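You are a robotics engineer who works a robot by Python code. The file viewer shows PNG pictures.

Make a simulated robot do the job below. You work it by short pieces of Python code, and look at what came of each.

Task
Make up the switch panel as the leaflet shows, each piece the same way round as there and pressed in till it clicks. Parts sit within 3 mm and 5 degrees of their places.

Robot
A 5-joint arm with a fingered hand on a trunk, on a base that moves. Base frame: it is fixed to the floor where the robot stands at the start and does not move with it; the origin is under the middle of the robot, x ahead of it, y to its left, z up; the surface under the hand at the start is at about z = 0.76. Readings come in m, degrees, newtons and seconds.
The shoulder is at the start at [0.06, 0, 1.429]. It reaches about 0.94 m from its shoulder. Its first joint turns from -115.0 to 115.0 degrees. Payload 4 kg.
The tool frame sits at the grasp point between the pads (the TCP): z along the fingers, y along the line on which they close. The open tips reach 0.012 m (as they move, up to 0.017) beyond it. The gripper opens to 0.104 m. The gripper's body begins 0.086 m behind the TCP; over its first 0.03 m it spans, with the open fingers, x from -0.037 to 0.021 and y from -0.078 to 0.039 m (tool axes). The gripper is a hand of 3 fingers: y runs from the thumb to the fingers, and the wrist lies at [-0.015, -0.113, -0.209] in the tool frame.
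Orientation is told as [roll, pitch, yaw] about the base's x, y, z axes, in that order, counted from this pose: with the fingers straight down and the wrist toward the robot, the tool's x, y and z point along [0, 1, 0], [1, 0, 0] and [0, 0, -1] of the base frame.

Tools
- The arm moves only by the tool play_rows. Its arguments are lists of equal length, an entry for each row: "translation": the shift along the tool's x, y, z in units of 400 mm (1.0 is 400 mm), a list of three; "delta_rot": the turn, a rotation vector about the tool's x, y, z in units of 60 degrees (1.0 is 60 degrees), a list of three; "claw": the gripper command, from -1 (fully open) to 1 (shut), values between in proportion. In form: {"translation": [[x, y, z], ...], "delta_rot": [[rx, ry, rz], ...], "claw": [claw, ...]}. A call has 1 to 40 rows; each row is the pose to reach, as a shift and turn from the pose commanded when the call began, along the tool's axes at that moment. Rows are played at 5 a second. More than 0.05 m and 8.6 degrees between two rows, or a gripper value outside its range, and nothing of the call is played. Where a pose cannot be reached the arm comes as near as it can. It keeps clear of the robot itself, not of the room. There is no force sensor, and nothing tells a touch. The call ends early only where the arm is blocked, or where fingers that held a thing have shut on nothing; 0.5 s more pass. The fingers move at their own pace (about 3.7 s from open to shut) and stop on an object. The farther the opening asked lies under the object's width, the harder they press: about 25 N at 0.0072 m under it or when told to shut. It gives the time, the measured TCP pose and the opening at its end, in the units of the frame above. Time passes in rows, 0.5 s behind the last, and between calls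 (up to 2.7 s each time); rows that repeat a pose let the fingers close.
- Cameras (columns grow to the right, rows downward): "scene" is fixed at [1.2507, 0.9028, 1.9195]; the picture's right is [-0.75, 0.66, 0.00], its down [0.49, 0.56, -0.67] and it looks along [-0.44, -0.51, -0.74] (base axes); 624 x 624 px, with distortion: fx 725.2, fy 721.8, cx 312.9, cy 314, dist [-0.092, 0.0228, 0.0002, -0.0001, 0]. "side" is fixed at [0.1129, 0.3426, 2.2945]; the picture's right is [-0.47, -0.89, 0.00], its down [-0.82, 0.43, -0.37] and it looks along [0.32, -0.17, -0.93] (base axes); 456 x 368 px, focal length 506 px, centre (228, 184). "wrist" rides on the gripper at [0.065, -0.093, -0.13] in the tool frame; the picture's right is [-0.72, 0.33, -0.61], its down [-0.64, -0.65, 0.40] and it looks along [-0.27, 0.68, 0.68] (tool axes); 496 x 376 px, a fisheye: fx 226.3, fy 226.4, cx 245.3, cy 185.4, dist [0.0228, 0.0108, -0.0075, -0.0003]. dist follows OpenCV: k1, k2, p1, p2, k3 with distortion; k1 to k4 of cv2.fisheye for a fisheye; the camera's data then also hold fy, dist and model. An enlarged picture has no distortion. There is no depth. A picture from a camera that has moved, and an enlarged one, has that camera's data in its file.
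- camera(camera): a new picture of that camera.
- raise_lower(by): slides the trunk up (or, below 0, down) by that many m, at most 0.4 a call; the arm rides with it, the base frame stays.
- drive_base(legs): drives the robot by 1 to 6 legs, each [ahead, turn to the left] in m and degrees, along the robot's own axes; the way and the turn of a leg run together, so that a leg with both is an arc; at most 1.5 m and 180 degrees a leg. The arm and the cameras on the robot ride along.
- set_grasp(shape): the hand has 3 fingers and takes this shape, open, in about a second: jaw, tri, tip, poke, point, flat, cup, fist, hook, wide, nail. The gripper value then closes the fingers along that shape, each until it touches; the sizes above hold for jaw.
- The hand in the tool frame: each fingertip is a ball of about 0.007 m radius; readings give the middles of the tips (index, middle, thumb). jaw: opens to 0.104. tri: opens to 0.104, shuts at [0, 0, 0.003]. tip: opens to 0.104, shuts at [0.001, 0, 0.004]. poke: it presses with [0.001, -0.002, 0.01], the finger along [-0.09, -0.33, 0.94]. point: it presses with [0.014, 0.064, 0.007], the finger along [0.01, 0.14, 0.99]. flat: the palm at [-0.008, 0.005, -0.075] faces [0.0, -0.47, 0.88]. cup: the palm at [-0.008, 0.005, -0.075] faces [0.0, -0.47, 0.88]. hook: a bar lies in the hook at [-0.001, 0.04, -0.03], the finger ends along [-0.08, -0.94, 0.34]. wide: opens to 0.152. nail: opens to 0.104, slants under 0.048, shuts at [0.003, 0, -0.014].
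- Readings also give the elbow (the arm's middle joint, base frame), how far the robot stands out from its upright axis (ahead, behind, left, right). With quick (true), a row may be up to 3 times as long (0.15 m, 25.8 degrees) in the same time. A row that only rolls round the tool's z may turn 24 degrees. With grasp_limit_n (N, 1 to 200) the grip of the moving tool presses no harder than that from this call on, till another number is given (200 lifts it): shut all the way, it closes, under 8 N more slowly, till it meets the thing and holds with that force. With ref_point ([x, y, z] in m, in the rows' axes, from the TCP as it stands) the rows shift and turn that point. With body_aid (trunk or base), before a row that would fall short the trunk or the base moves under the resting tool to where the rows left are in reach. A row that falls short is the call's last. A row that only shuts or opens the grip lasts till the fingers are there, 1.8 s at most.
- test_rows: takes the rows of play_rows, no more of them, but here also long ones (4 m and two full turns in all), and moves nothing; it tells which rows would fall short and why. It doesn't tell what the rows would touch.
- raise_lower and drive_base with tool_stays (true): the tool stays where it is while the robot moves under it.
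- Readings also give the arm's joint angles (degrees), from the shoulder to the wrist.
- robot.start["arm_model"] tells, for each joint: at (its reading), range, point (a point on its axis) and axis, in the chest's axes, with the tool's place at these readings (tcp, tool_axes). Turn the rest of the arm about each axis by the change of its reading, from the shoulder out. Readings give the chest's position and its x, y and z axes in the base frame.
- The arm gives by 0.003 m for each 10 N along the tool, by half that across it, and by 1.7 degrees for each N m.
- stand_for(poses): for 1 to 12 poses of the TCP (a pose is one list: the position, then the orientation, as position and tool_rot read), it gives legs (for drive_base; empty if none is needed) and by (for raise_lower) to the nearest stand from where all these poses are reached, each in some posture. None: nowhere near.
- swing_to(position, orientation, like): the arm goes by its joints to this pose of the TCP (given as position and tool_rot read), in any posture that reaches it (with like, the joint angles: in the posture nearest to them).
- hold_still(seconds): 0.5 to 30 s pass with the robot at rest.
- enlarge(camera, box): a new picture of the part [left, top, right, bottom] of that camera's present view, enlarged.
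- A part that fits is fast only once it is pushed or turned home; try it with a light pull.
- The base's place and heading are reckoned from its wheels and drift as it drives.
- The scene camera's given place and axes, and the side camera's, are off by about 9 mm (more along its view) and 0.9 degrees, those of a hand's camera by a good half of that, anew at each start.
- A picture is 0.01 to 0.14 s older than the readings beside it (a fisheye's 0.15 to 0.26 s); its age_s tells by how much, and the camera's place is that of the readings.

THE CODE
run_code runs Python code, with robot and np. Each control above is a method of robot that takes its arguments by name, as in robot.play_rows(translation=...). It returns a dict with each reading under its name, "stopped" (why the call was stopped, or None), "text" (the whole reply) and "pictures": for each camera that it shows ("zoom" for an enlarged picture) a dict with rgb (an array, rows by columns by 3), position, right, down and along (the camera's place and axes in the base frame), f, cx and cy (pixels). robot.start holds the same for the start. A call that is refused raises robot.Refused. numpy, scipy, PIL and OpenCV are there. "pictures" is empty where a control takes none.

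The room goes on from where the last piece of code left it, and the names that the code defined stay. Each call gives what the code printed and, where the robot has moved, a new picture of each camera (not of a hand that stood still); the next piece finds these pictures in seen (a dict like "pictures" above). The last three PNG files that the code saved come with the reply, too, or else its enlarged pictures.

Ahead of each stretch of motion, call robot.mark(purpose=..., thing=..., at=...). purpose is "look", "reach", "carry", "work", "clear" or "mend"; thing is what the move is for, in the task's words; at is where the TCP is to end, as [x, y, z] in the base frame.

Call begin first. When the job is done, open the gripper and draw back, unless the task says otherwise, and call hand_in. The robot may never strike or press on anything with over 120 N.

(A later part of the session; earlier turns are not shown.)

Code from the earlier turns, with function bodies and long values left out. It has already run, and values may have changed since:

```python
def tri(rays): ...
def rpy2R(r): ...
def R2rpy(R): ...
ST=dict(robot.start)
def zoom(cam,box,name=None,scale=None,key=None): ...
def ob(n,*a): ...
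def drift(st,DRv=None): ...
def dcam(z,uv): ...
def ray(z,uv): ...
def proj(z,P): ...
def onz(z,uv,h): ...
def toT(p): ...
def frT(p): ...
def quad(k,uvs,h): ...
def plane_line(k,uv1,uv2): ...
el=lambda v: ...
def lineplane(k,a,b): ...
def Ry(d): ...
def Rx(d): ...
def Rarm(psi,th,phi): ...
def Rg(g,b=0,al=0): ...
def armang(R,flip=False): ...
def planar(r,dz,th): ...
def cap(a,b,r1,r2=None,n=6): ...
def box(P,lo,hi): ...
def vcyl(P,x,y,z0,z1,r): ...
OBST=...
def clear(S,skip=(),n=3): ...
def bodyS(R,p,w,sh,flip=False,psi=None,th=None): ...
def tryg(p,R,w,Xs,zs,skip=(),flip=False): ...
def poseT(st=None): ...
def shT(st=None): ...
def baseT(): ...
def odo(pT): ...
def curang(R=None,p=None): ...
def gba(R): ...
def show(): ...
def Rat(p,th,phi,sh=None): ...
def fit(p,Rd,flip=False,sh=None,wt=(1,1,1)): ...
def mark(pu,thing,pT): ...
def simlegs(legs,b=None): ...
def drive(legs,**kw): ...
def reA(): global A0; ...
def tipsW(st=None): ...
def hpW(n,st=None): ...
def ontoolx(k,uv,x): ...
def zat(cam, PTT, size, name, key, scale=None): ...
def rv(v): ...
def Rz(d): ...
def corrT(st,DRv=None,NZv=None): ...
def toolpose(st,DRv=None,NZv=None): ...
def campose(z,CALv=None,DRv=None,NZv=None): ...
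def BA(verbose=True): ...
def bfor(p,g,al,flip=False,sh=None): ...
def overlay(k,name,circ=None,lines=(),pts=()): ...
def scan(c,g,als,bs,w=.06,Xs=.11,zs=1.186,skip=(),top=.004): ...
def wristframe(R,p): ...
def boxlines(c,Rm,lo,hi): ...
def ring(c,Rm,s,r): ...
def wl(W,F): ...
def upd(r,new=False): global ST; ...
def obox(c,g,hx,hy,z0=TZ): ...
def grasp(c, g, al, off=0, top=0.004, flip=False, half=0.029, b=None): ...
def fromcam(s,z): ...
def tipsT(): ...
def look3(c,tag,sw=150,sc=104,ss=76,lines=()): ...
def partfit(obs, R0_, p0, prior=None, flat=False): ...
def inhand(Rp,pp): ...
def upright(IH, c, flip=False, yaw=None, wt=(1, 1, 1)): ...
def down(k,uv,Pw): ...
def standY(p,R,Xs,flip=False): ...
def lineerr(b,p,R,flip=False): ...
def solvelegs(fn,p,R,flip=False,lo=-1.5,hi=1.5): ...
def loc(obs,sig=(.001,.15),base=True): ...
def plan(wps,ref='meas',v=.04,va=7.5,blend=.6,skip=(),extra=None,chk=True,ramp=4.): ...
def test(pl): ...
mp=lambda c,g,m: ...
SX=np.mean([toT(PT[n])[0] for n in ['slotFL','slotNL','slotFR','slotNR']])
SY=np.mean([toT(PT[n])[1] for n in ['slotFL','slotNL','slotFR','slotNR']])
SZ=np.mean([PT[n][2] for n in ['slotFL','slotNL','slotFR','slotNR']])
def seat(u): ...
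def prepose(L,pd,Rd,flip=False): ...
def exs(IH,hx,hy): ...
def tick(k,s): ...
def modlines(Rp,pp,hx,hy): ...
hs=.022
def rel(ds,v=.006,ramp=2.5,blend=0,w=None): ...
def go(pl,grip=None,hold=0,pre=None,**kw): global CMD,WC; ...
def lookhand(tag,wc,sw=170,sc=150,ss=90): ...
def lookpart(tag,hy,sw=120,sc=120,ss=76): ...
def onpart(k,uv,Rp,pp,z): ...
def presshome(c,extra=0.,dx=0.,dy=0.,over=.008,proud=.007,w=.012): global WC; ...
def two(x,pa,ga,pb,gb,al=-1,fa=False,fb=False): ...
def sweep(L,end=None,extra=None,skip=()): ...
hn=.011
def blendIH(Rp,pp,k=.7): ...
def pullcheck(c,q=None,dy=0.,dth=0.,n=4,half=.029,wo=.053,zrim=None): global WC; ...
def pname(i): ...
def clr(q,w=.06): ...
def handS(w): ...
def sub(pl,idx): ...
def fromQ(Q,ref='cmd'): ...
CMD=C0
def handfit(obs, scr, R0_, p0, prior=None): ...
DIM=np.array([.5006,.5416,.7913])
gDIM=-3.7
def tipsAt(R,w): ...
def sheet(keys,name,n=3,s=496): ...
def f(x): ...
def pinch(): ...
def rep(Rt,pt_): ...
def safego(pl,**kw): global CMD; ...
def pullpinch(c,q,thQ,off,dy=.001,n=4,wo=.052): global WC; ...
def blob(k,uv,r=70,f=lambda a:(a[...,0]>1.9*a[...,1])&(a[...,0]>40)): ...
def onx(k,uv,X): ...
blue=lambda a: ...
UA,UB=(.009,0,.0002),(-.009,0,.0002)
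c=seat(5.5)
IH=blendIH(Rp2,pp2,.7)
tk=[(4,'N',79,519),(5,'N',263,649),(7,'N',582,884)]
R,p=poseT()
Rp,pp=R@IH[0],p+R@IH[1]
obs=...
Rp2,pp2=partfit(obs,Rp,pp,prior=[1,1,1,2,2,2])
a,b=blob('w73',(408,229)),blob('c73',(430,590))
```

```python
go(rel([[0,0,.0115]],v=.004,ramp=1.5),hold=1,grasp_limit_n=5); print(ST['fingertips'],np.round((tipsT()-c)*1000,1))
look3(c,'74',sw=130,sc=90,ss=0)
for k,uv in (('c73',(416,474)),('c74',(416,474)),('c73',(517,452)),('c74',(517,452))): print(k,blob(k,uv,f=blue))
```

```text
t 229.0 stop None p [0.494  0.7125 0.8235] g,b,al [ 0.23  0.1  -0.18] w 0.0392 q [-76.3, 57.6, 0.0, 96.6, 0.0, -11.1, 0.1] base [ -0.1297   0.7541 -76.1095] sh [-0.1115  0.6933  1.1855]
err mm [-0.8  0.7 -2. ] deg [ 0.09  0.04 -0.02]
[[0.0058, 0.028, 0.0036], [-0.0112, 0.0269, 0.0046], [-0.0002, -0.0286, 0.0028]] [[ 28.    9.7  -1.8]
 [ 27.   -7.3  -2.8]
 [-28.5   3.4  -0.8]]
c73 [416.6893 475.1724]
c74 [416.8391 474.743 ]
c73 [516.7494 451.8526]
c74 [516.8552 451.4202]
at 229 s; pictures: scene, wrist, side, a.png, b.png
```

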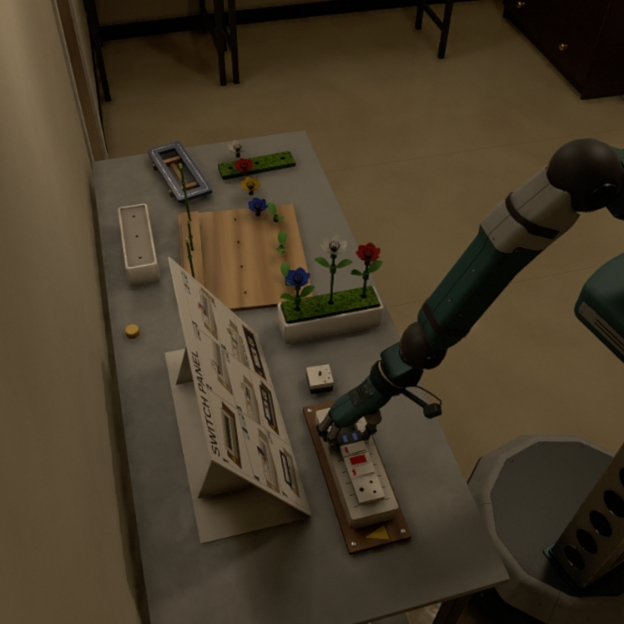

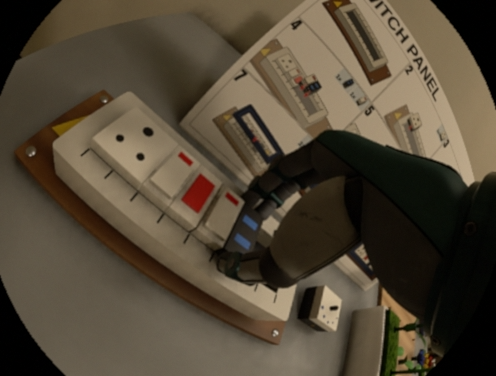

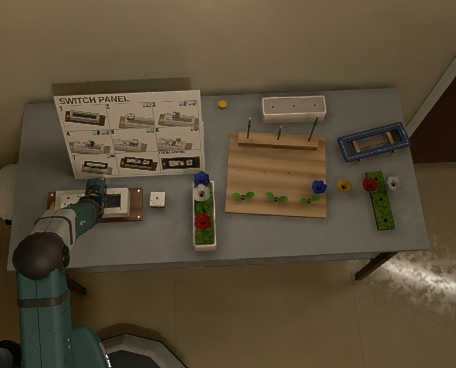

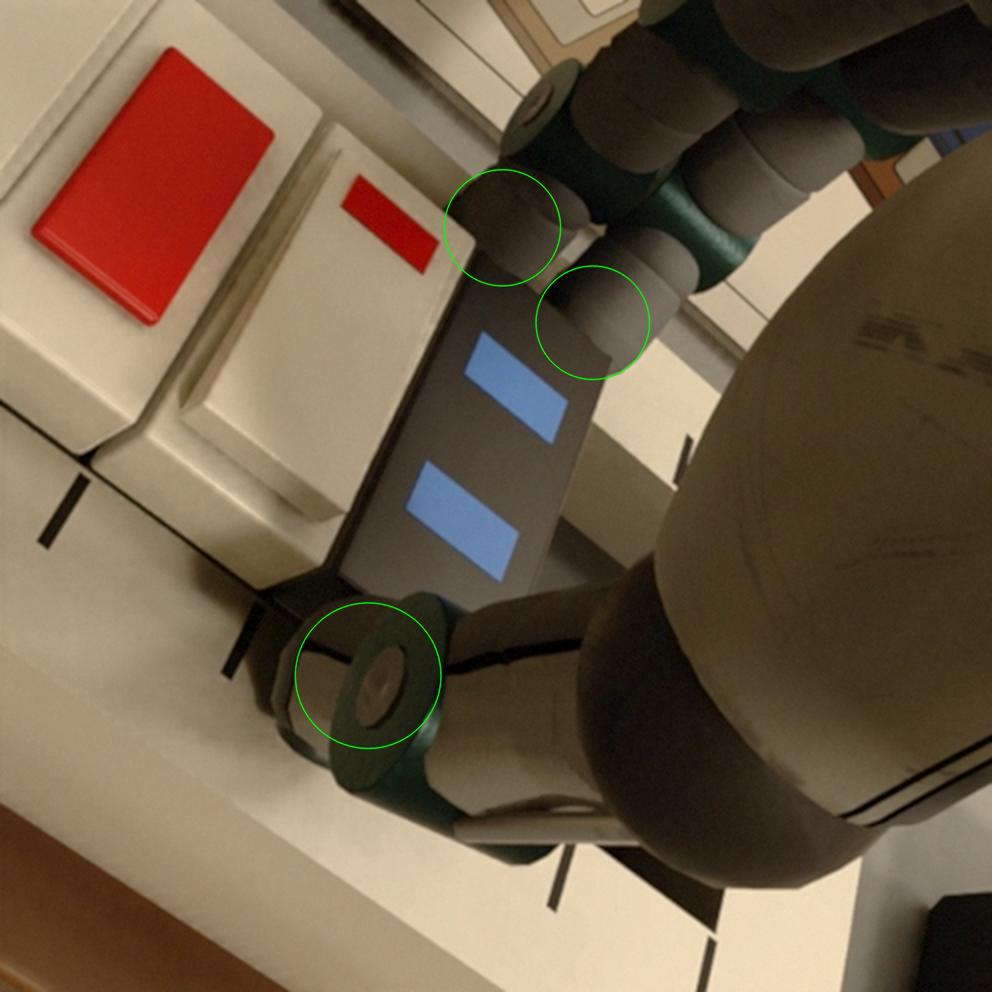

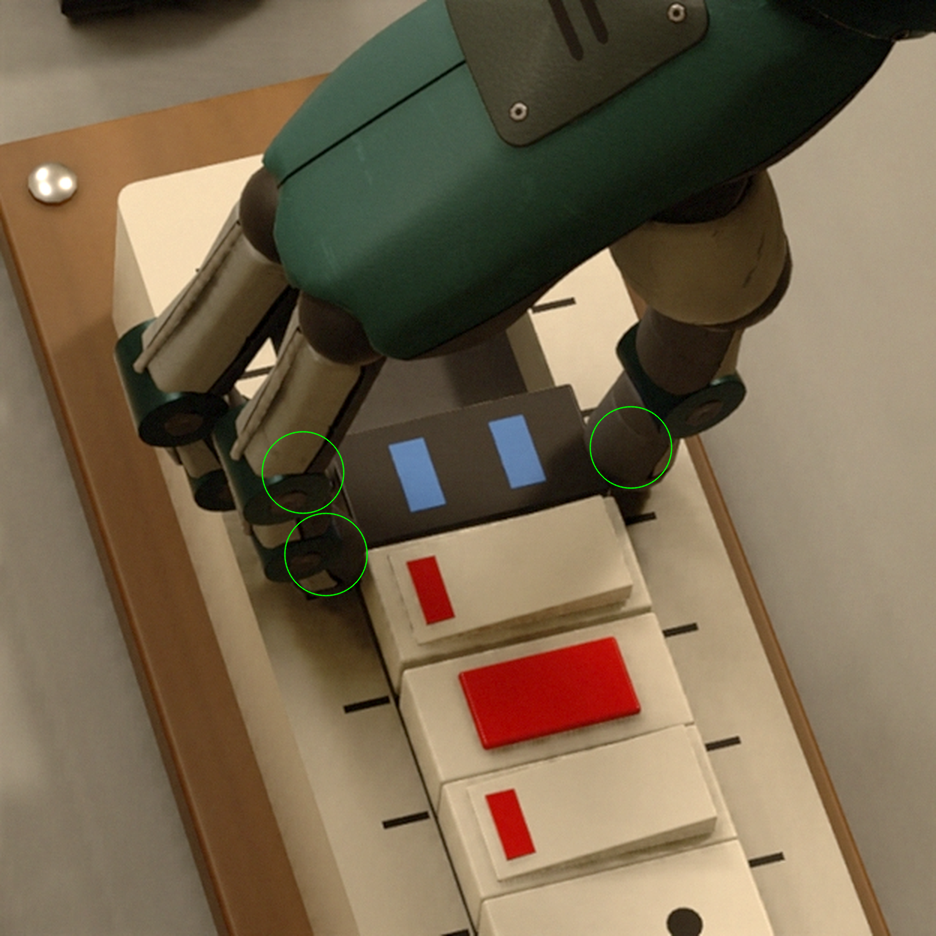

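```python
OBST['socket']=lambda P:box(P,[SX-hs,SY+.09-6*.0225,SZ],[SX+hs,SY+.09,SZ+.013])
pg,thg,phg=grasp(DIM,gDIM,0,top=.0028,off=-.001); print(pg)
_,th,phi=curang(*CMD); WC=.055
pl=plan([[*(CMD[1]+[0,0,.022]),th,phi,.056],[*(CMD[1]+[0,-.03,.035]),th,phi-2,.056],[*(pg+[0,.015,.058]),thg,phg,.056],[*(pg+[0,0,.019]),thg,phg,.056]],ref='cmd',v=.028,blend=.4); assert test(pl)
mark('reach','dimmer',pg)
go(pl,pre=.055,hold=1); print(ST['fingertips'])
look3(DIM+[0,0,.012],'75',sw=130,sc=120,ss=76)
```

```text
b -8.1 th 37.8 phi -13.4 [-0.0012  0.0003 -0.0009] tips [[29.8, 7.5, -5.7], [29.8, -9.5, -2.8], [-29.9, 1.3, -4.3]]
[0.5016 0.5434 0.7909]
11 rows; clearance [((2, 10), 'dimmer'), ((8, 0), 'socket'), ((15, 0), 'housing'), ((40, 10), 'table')]
t 232.6 stop None p [0.5017 0.5437 0.8102] g,b,al [-3.56 -8.13 -0.25] w 0.0546 q [-61.7, 61.8, 0.0, 89.6, 0.0, -8.9, -13.5] base [ -0.1297   0.7541 -76.1095] sh [-0.1135  0.6933  1.1861]
err mm [0.2 0.3 0.3] deg [0.03 0.25 0.14]
[[0.0061, 0.0352, 0.0047], [-0.0117, 0.0349, 0.0038], [0.0001, -0.0351, 0.0023]]
at 233 s; pictures: scene, wrist, side, a.png, b.png, c.png
```

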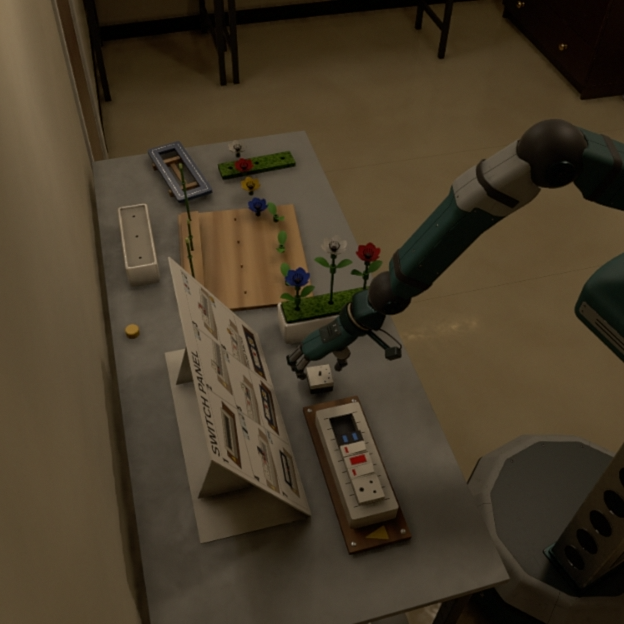

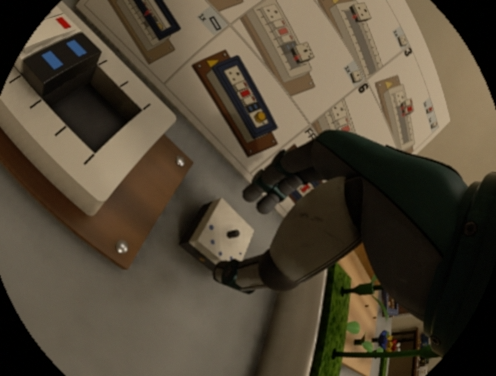

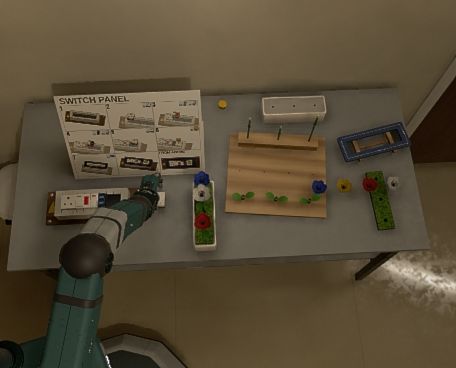

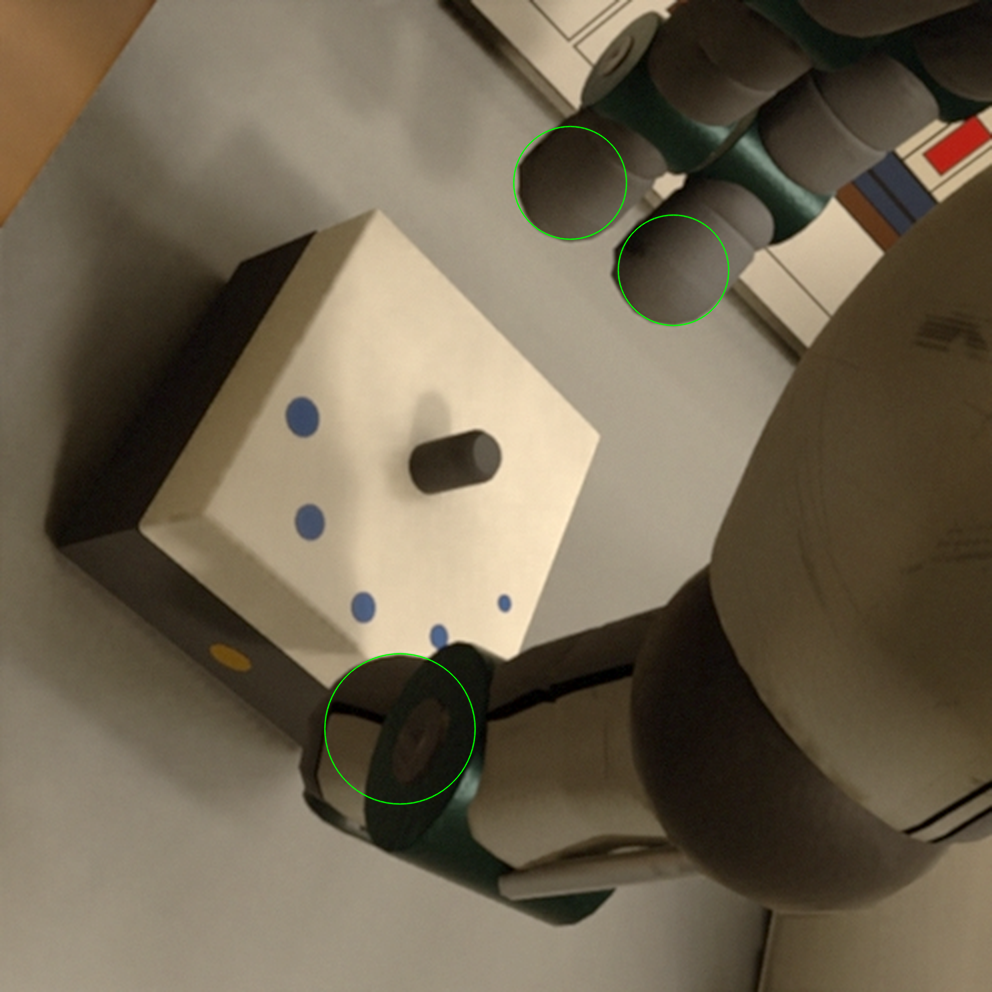

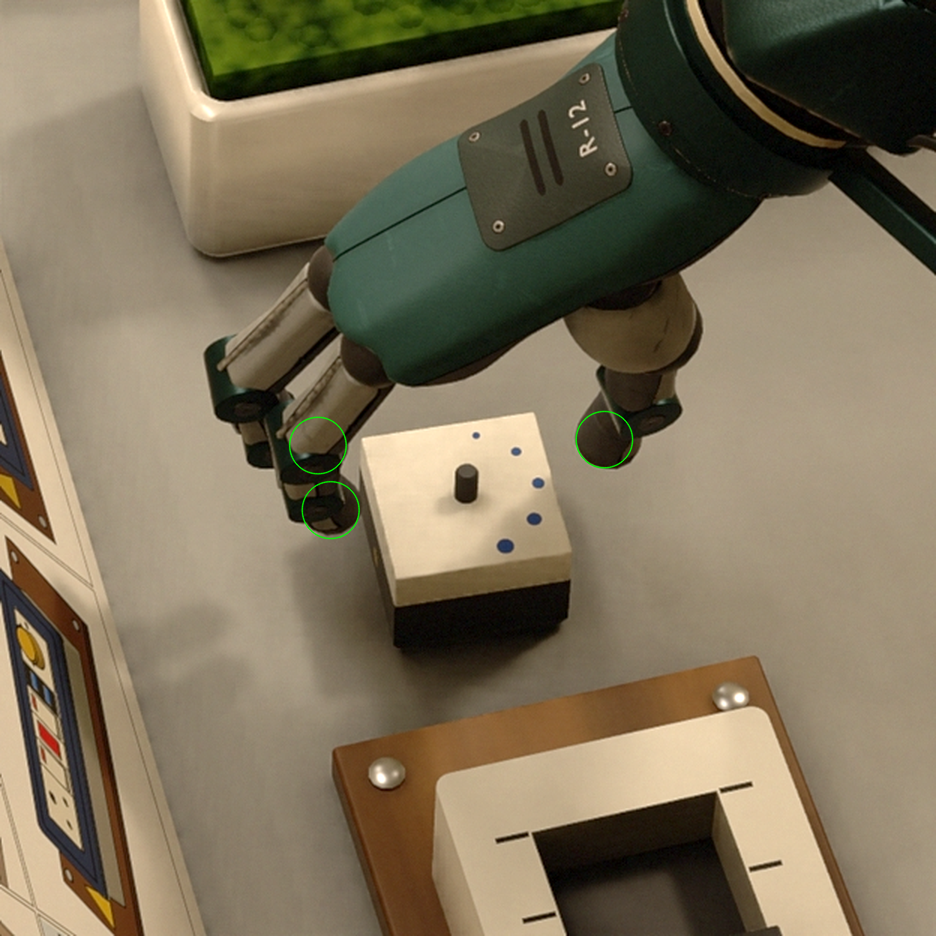

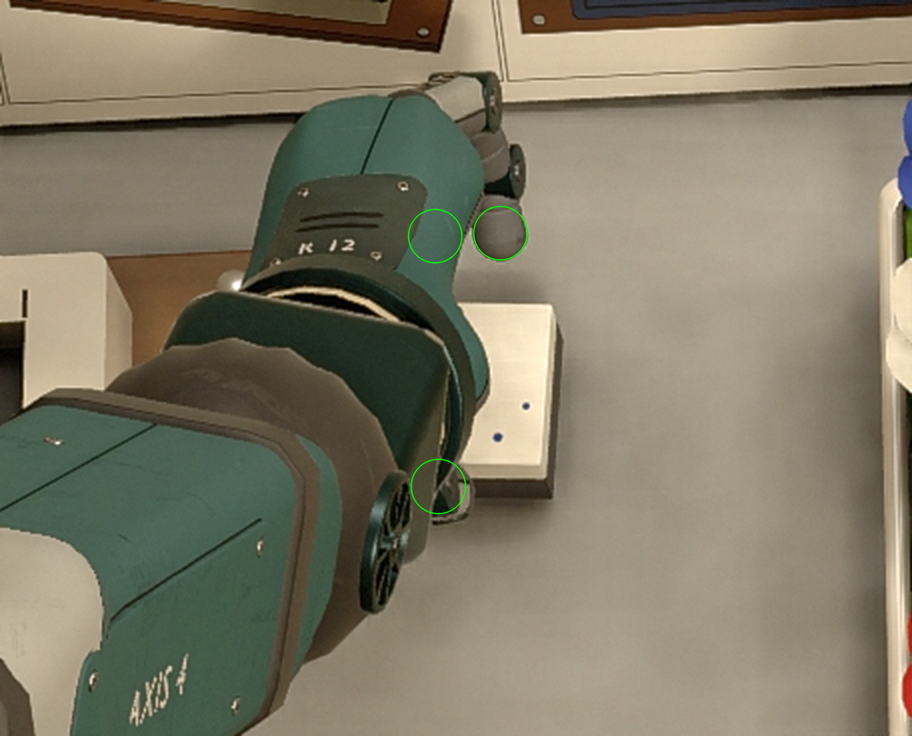

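```python
DOT=[(.0185*np.cos(a),.0185*np.sin(a),.0002) for a in np.radians([-70,-35,0,35,70])]
Rdim=Rz(gDIM+180)
loc([('w75',uv,DIM+Rdim@DOT[i]) for i,uv in((0,(302.5,417)),(1,(310,522)),(2,(363,607.5)),(4,(504.5,603)))]+[('c75',(498,226),'sc1'),('c75',(610,169),'sc2'),('c75',(474,136),'sc3'),('c75',(585,78),'sc4'),('s75',(303,192),'sc1'),('s75',(403,186),'sc3'),('s75',(376,255),'sc4')],base=False)
d=pg-poseT()[1]; print(d)
go(rel([[d[0],d[1],d[2]*.4,.054],[*d,.052]],v=.008,blend=.3),grip=.03,grasp_limit_n=16)
print(ST['fingertips']); print('tips',np.round((tipsT()-DIM)@Rdim*1000,1))
look3(DIM,'76',sw=130,sc=120,ss=0)
zat('wrist',[.61,.60,.80],130,'c.png','w76L')
```

```text
res [0.2 0.2 0.1 0.2 0.1 0.1 0.1 0.2 0.3 0.2 0.4] drift [-0.0091  0.0011 -0.2361] nz [-0.0001  0.0001  0.0005  0.1294  0.1     0.0066] moved [-0.0003 -0.0004  0.0002]
t 232.6 stop None p [0.5015 0.5433 0.8105] g,b,al [-3.58 -8.07 -0.3 ] w 0.0546 q [-61.7, 61.8, 0.0, 89.6, 0.0, -8.9, -13.5] base [ -0.1297   0.7541 -76.1095] sh [-0.1135  0.6933  1.1861]
[ 0.0001  0.0001 -0.0196]
t 235.1 stop None p [0.5016 0.5435 0.791 ] g,b,al [-3.62 -8.11 -0.29] w 0.0402 q [-61.6, 64.7, 0.0, 87.7, 0.0, -9.9, -13.5] base [ -0.1297   0.7541 -76.1095] sh [-0.1135  0.6933  1.1861]
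err mm [-0.1 -0.   0.7] deg [0.02 0.3  0.06]
[[0.006, 0.0272, 0.0033], [-0.0113, 0.0278, 0.0048], [-0.0001, -0.027, 0.0031]]
tips [[-28.1  -7.4  -4.6]
 [-28.7   9.9  -3.6]
 [ 26.1  -1.3  -3.2]]
at 235 s; pictures: scene, wrist, side, a.png, b.png, c.png
```

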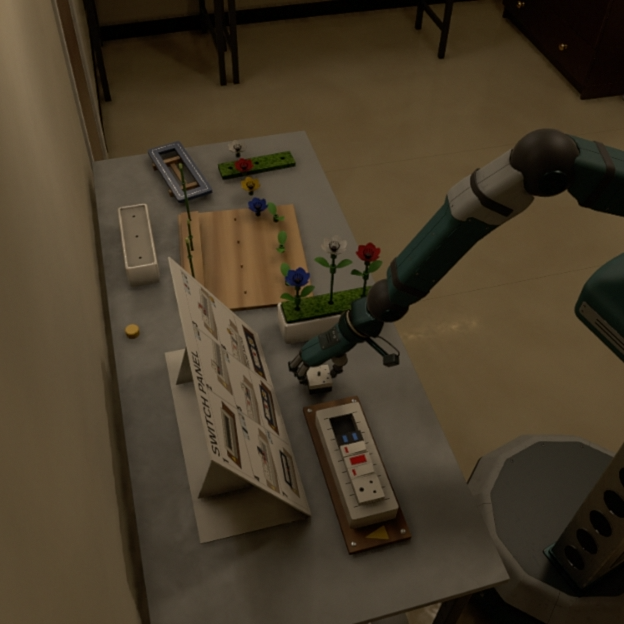

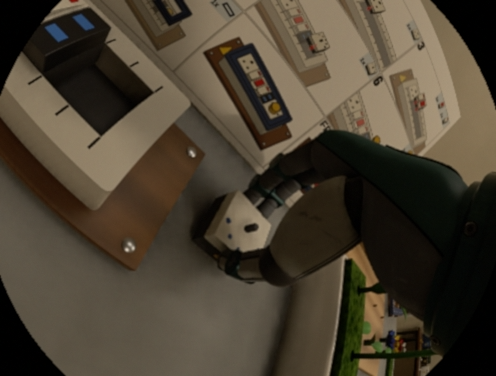

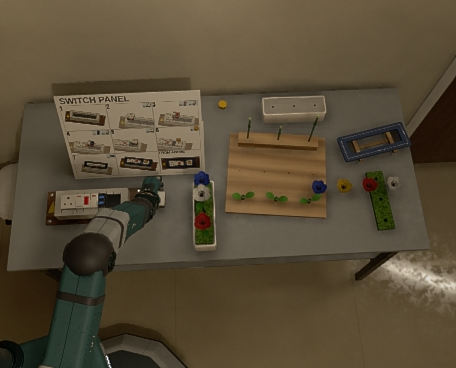

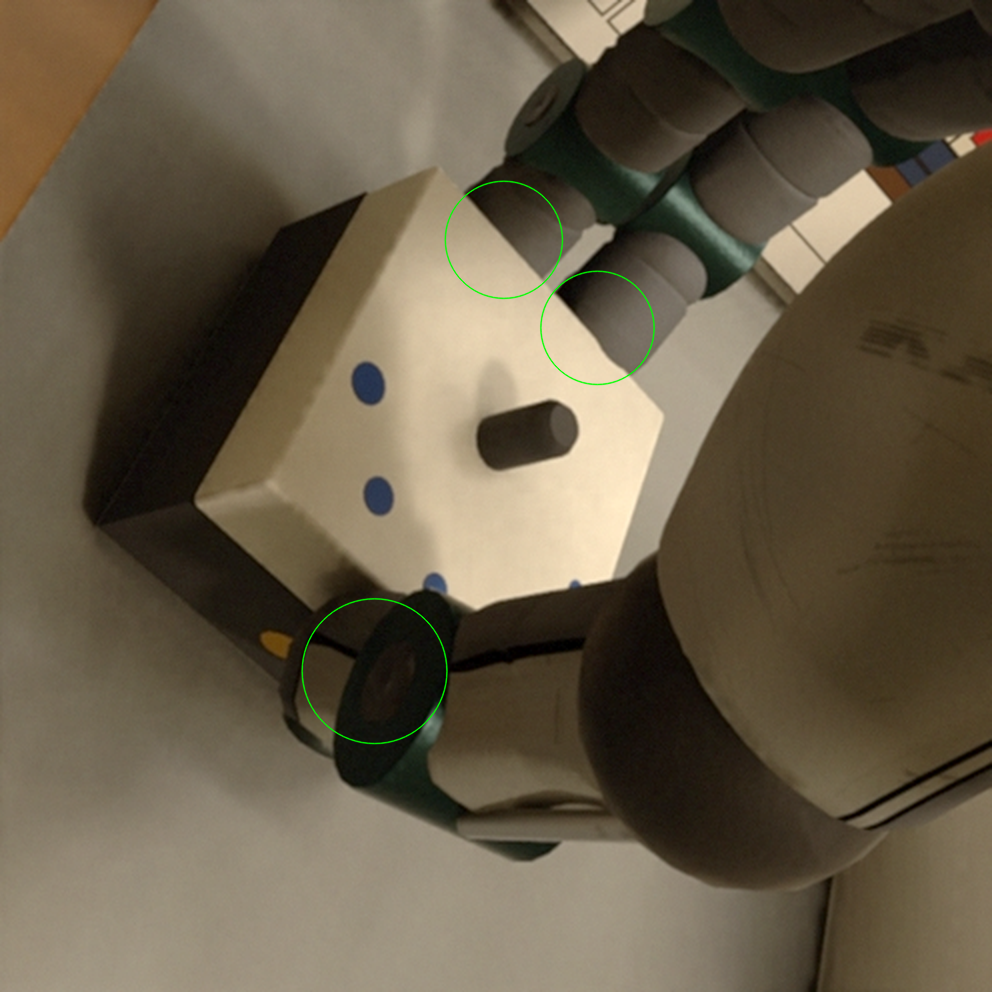

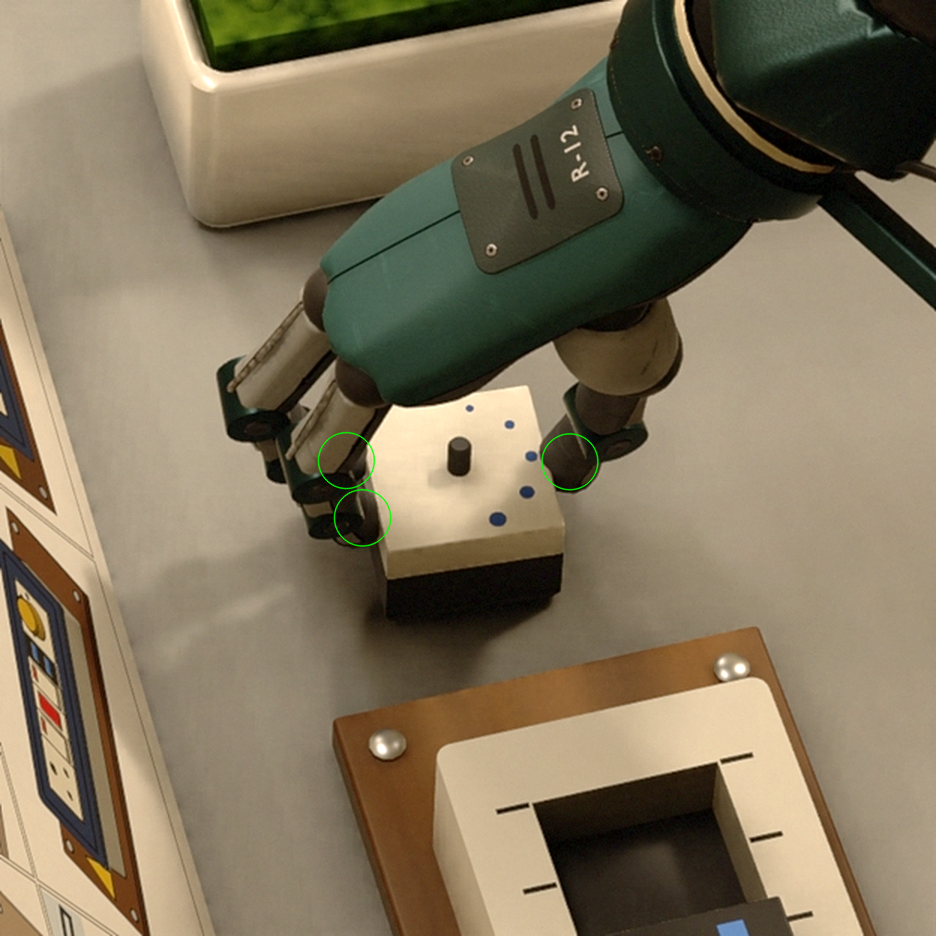

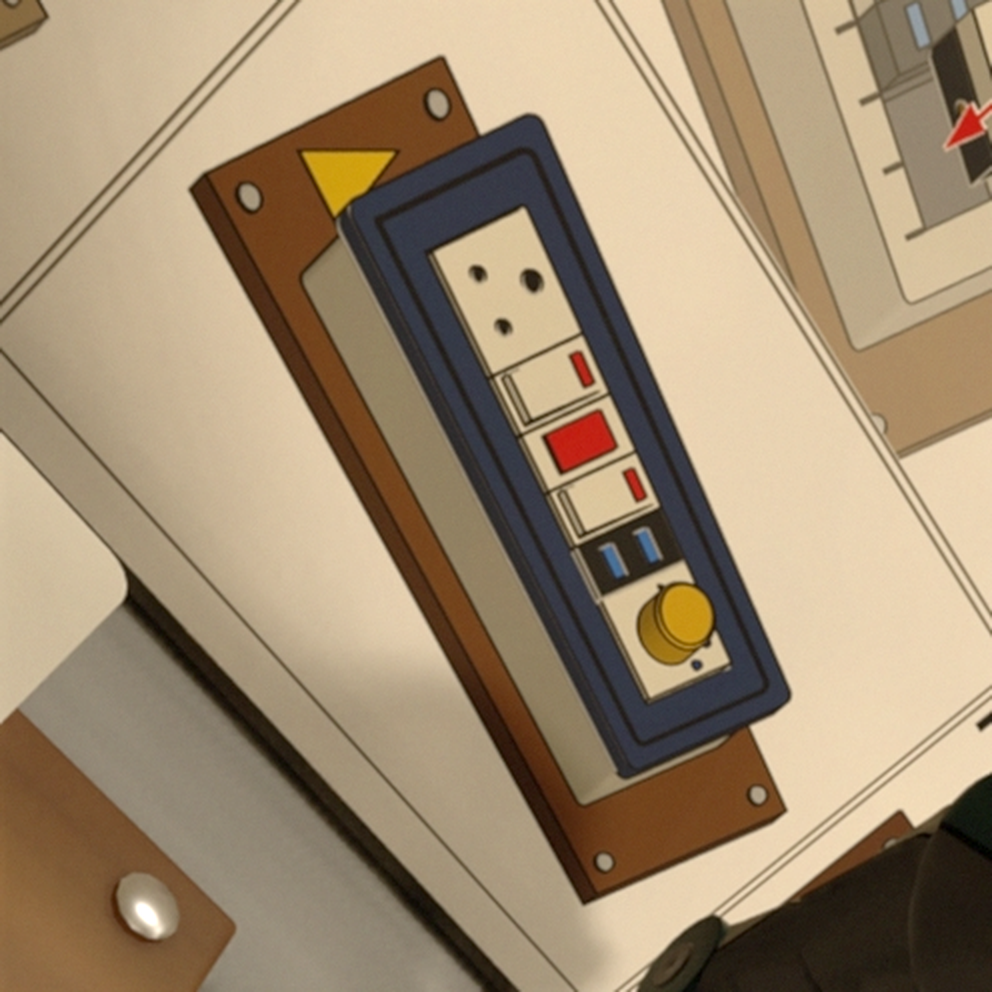

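```python
loc([('c76',(491,249),'sc1'),('c76',(602,193),'sc2'),('c76',(467,160),'sc3'),('c76',(576,103),'sc4'),('w76L',(147,906),'screwFR')],base=False)
obs=[('w76',(368.5,383),DOT[0]),('w76',(378.5,496),DOT[1]),('w76',(439,167),(-hs,-hs,0)),('w76',(665,414),(-hs,hs,0)),('w76',(194,501),(hs,-hs,-.012)),('c76',(498,519),DOT[0]),('c76',(531,456),DOT[2]),('c76',(469.5,408),DOT[4]),('c76',(386,552),(-hs,-hs,0))]
Rp,pp=partfit(obs,Rdim,DIM,flat=True); partfit(obs,Rdim,DIM)
IH=inhand(Rp,pp); EX=exs(IH,hs,hs); OBST.pop('dimmer',None); c=seat(7)
Rd=IH[0].T; pd=c-Rd@IH[1]; print(armang(Rd,True))
for dfw in (.09,.11): L=solvelegs(lambda x:[[0,x],[dfw,0]],pd,Rd,True,lo=40,hi=120)
print(tryg(pd,Rd,.045,.03,1.186,flip=True))
_,th,phi=curang(*CMD)
pl=plan([[*(CMD[1]+[0,0,.04]),th,phi,.03],[.495,.60,.895,20,30,.03],[.49,.665,.91,0,77,.03]],ref='cmd',extra=EX,v=.028); print(test(pl))
print(robot.start['arm_model'])
```

```text
res [0.1 0.  0.1 0.2 0.1] drift [-0.0091  0.0011 -0.2361] nz [ 0.0004 -0.0012  0.0003  0.0757  0.0346  0.0195] moved [ 0.001  -0.001  -0.0002]
t 235.1 stop None p [0.5026 0.5425 0.7908] g,b,al [-3.61 -8.12 -0.21] w 0.0402 q [-61.6, 64.7, 0.0, 87.7, 0.0, -9.9, -13.5] base [ -0.1297   0.7541 -76.1095] sh [-0.1135  0.6933  1.1861]
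part p [0.5029 0.5415 0.7914] tiltX,tiltY,yaw [ -0.     0.   175.56] res mm [0.  0.1 0.2 0.2 0.2 0.3 0.2 0.2 0.6]
part p [0.5029 0.5415 0.7915] tiltX,tiltY,yaw [ -0.4    0.17 175.47] res mm [0.1 0.1 0.3 0.2 0.2 0.3 0.2 0.2 0.5]
(np.float64(-9.841321444165374), np.float64(-37.55294874660193), np.float64(166.59373074441717))
legs [[0.0, 79.5023], [0.09, 0.0]] 
 [[-0.1297  0.7541  3.3928]
 [-0.0398  0.7594  3.3928]] r 0.5959368760781467 psi -9.841321444165374
legs [[0.0, 77.922], [0.11, 0.0]] 
 [[-0.1297  0.7541  1.8125]
 [-0.0197  0.7576  1.8125]] r 0.5754576629154902 psi -9.841321444165374
('psi -9.8 th -37.6 phi 166.6 r 0.586 shY 0.761', array([68., 72., 78.]), [(0, 'housing'), (7, 'socket'), (39, 'plate')])
16 rows; clearance [((10, 0), 'table'), ((23, 0), 'plate'), ((38, 3), 'housing'), ((56, 14), 'socket')]
True
{'at': [-1.83, 98.39, 0.0, 131.28, 0.0, -115.17, 2.79], 'range': [[-112.0, 112.0], [-18.0, 155.0], [0.0, 0.0], [2.0, 147.0], [0.0, 0.0], [-115.0, 115.0], [-172.0, 172.0]], 'point': [[0.06, -0.0001, -0.0999], [0.06, -0.0001, 0.0001], [0.1606, 0.0031, -0.0148], [0.3901, 0.0105, -0.0864], [0.3278, 0.0085, -0.1884], [0.144, 0.0026, -0.3444], [0.2077, 0.0046, -0.3735]], 'axis': [[0.0, 0.0001, -1.0], [-0.032, 0.9995, 0.0001], [0.0, 0.0, 0.0], [-0.032, 0.9995, 0.0001], [0.0, 0.0, 0.0], [-0.032, 0.9995, 0.0001], [0.9095, 0.0291, -0.4147]], 'slides': [False, False, False, False, False, False, False], 'tcp': [0.3433, 0.0258, -0.4735], 'tool_axes': [[-0.0118, 0.9989, 0.0443], [0.8792, -0.0107, 0.4762], [0.4762, 0.0446, -0.8782]]}
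at 235 s; pictures: scene, wrist, side
```

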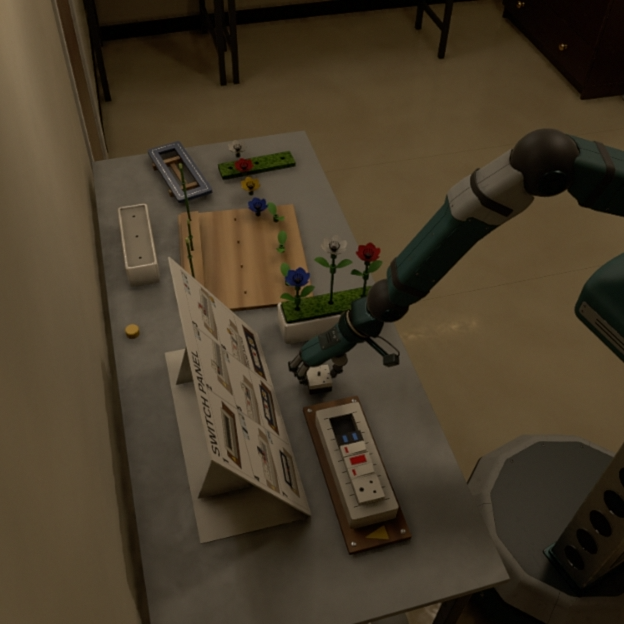

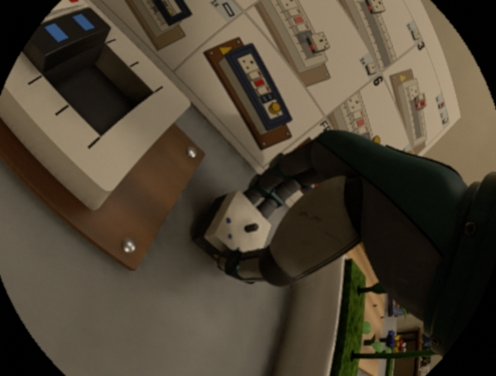

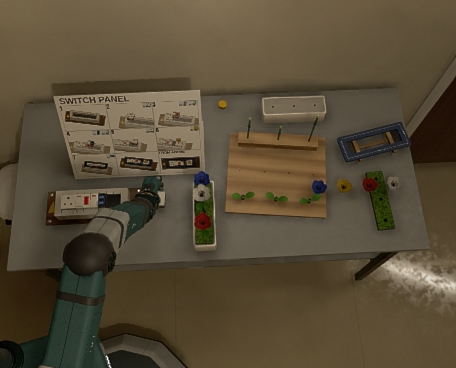

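```python
L=solvelegs(lambda x:[[0,x],[.07,0]],pd,Rd,True,lo=40,hi=120)
mark('carry','dimmer',pd)
go(pl)
r=drive([[0,L[0][1]-.7],L[1]],tool_stays=True); print(r['stopped'],curang())
zat('wrist',[.49,.70,.81],220,'a.png','w77'); lookhand('77',None,0,170,100)
print('ticks',[(k,s,np.round(proj('w77',frT(tick(k,s)))).astype(int).tolist()) for k in range(9) for s in 'FN'])
```

```text
legs [[0.0, 81.5847], [0.07, 0.0]] 
 [[-0.1297  0.7541  5.4752]
 [-0.06    0.7608  5.4752]] r 0.616570705780264 psi -9.841321444165374
t 238.8 stop None p [0.4911 0.6643 0.9109] g,b,al [-83.25   0.14 -37.06] w 0.0402 q [-69.6, 55.5, 0.0, 75.0, 0.0, 49.4, 76.9] base [ -0.1297   0.7541 -76.1095] sh [-0.1135  0.6934  1.1861]
err mm [ 1.1 -0.7  0.9] deg [ 0.07 -0.11 -0.06]
t 252.2 stop None p [0.4899 0.6743 0.9114] g,b,al [-82.55   0.21 -37.  ] w 0.0389 q [19.6, 42.3, 0.0, 101.8, 0.0, 35.8, 67.7] base [-0.0582  0.7586  4.4905] sh [0.0026 0.7647 1.1858]
None (np.float64(-14.989877511935958), np.float64(0.15532673238489714), np.float64(67.69161504934685))
c [[401.0, 317.0], [419.0, 276.0], [474.0, 293.0], [493.0, 251.0], [272.0, 382.0]]
s [[580.0, 303.0], [530.0, 271.0], [590.0, 378.0], [541.0, 346.0], [290.0, 22.0]]
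ticks [(0, 'F', [163, 669]), (0, 'N', [305, 776]), (1, 'F', [226, 613]), (1, 'N', [362, 721]), (2, 'F', [286, 558]), (2, 'N', [417, 668]), (3, 'F', [345, 505]), (3, 'N', [471, 616]), (4, 'F', [402, 454]), (4, 'N', [523, 566]), (5, 'F', [457, 404]), (5, 'N', [573, 517]), (6, 'F', [510, 356]), (6, 'N', [622, 470]), (7, 'F', [562, 309]), (7, 'N', [669, 424]), (8, 'F', [612, 264]), (8, 'N', [715, 379])]
at 252 s; pictures: scene, wrist, side, a.png, b.png, c.png
```

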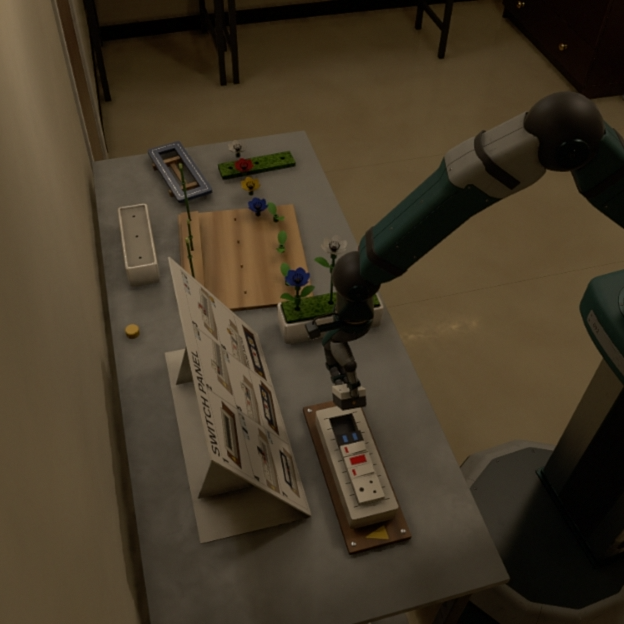

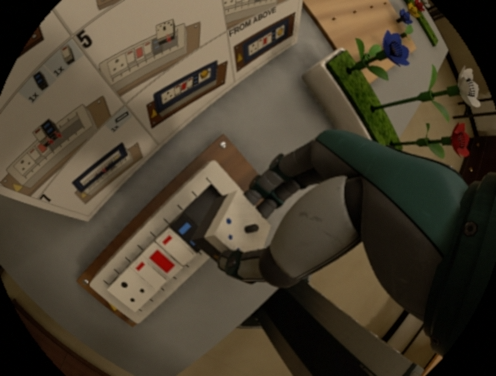

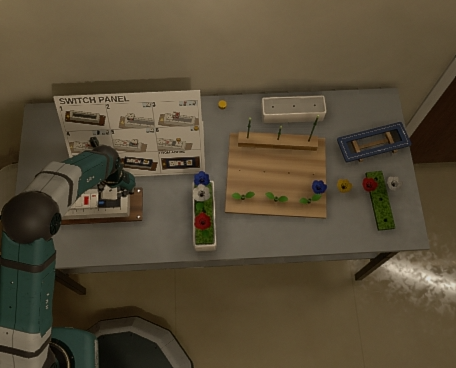

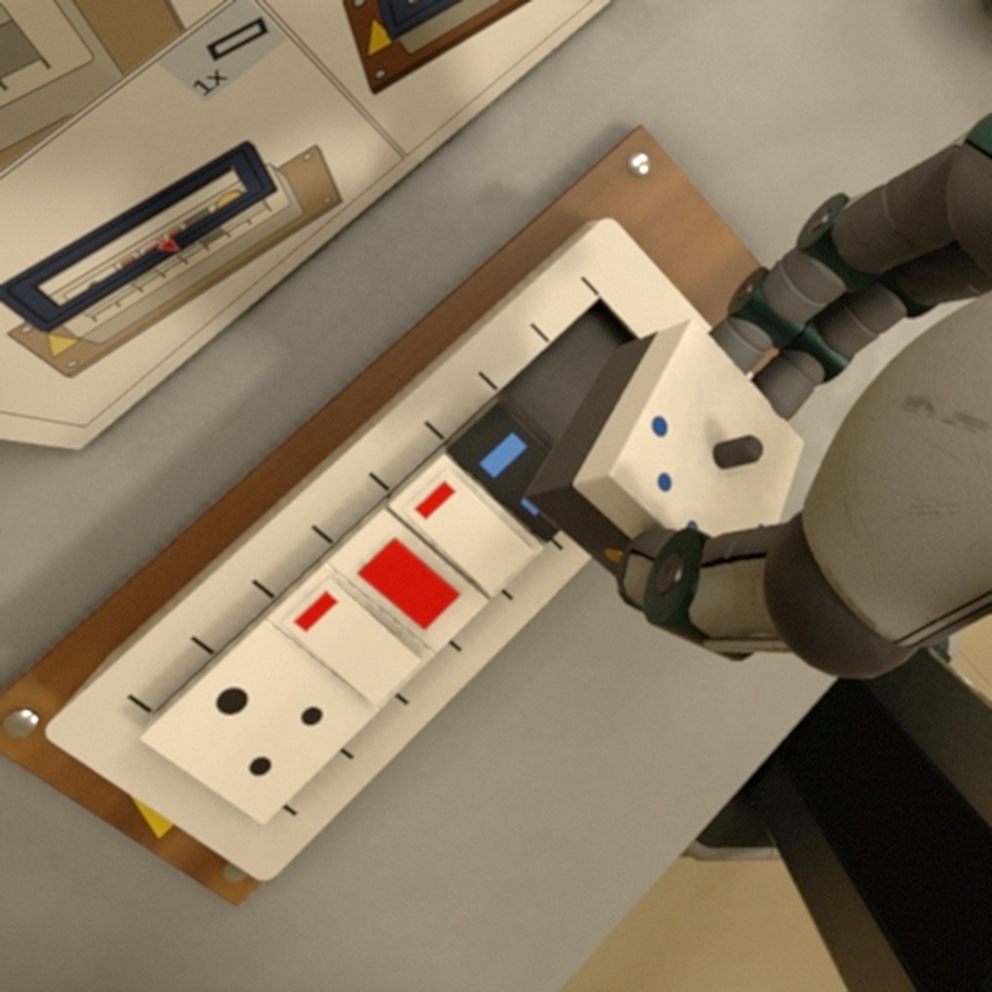

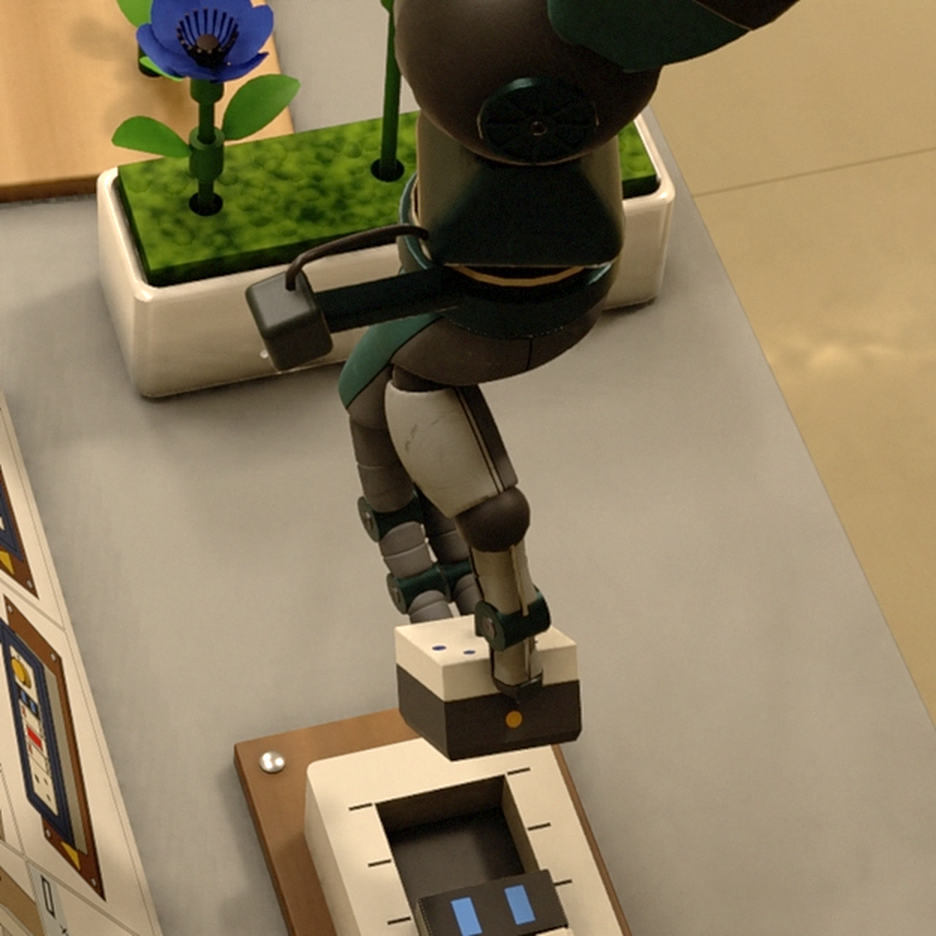

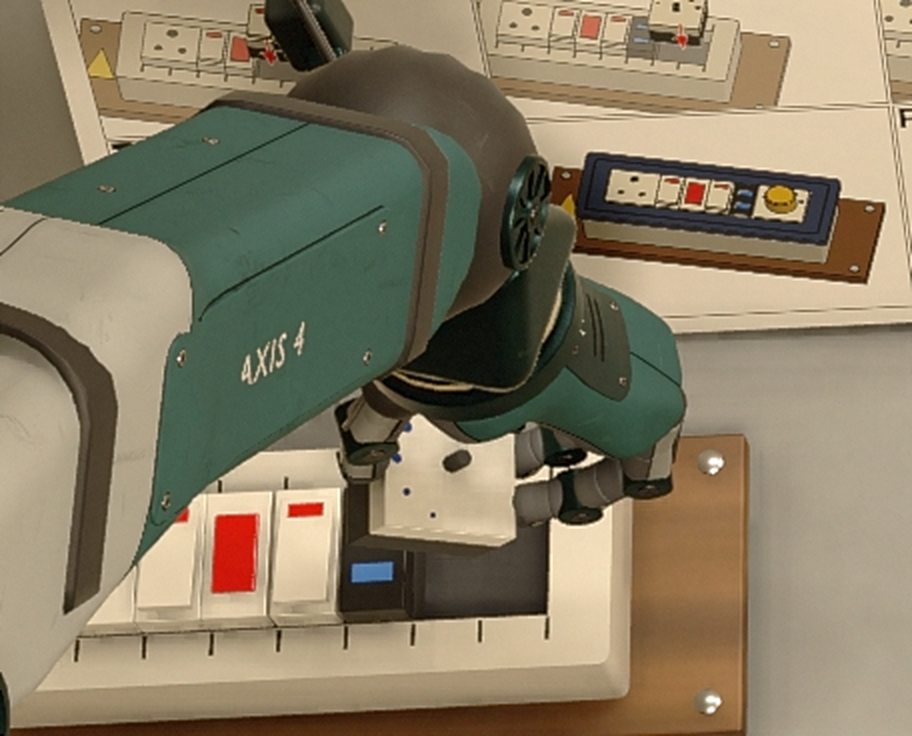

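```python
tk=[(0,140,704),(1,202.5,645),(2,263,588),(3,322,534),(4,379,481),(5,435,430),(6,488,380),(7,539.5,332),(8,589.5,285)]
loc([('w77',(u,v),tick(k,'F')) for k,u,v in tk]+[('w77',(639,164),'screwFR'),('w77',(21,722),'screwFL'),('c77',(263,354),'led'),('s77',(613,306),'sc1'),('s77',(623,381),'sc3')])
pP,thP,phiP=upright(IH,c+[0,0,.040],flip=True,yaw=0)
pl=plan([[*(pP+[0,0,.022]),thP+4,phiP-8,.03],[*pP,thP,phiP,.03]],extra=EX,v=.03); assert test(pl) and abs(phiP)<171
go(pl,hold=1); lookpart('78',hs,sw=150)
```

```text
res [0.3 0.  0.2 0.  0.  0.3 0.1 0.  0.1 0.2 0.3 0.1 0.1 0.1] drift [-0.0091 -0.0021 -0.9984] nz [ 0.     -0.     -0.0008 -0.1292 -0.1221 -0.0017] moved [ 0.0001 -0.0099 -0.0008]
t 252.2 stop None p [0.49   0.6644 0.9106] g,b,al [-83.2    0.41 -36.91] w 0.0389 q [19.6, 42.3, 0.0, 101.8, 0.0, 35.8, 67.7] base [-0.0569  0.756   3.7283] sh [0.0039 0.7614 1.1858]
psi -9.3 th -37.6 phi 167.0 part tiltX,tiltY,yaw [-0.24  0.04  0.21]
17 rows; clearance [((6, 16), 'socket'), ((19, 16), 'housing'), ((57, 16), 'plate')]
t 256.0 stop None p [0.4958 0.6742 0.8598] g,b,al [-178.87   -7.78   -0.38] w 0.0389 q [13.1, 67.0, 0.0, 65.6, 0.0, 84.9, 167.0] base [-0.0571  0.7561  3.7283] sh [0.0041 0.7615 1.1858]
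err mm [ 1.5  0.1 -1.2] deg [-0.1  -0.22  0.08]
ticks [(0, 'N', [925, 836]), (1, 'N', [867, 778]), (2, 'N', [806, 717]), (3, 'F', [655, 955]), (3, 'N', [741, 652]), (4, 'F', [569, 885]), (4, 'N', [671, 583]), (5, 'F', [476, 809]), (5, 'N', [597, 510]), (6, 'F', [376, 727]), (6, 'N', [517, 431]), (7, 'F', [266, 638]), (7, 'N', [432, 346]), (8, 'F', [147, 541]), (8, 'N', [340, 255])]
at 256 s; pictures: scene, wrist, side, a.png, b.png, c.png
```

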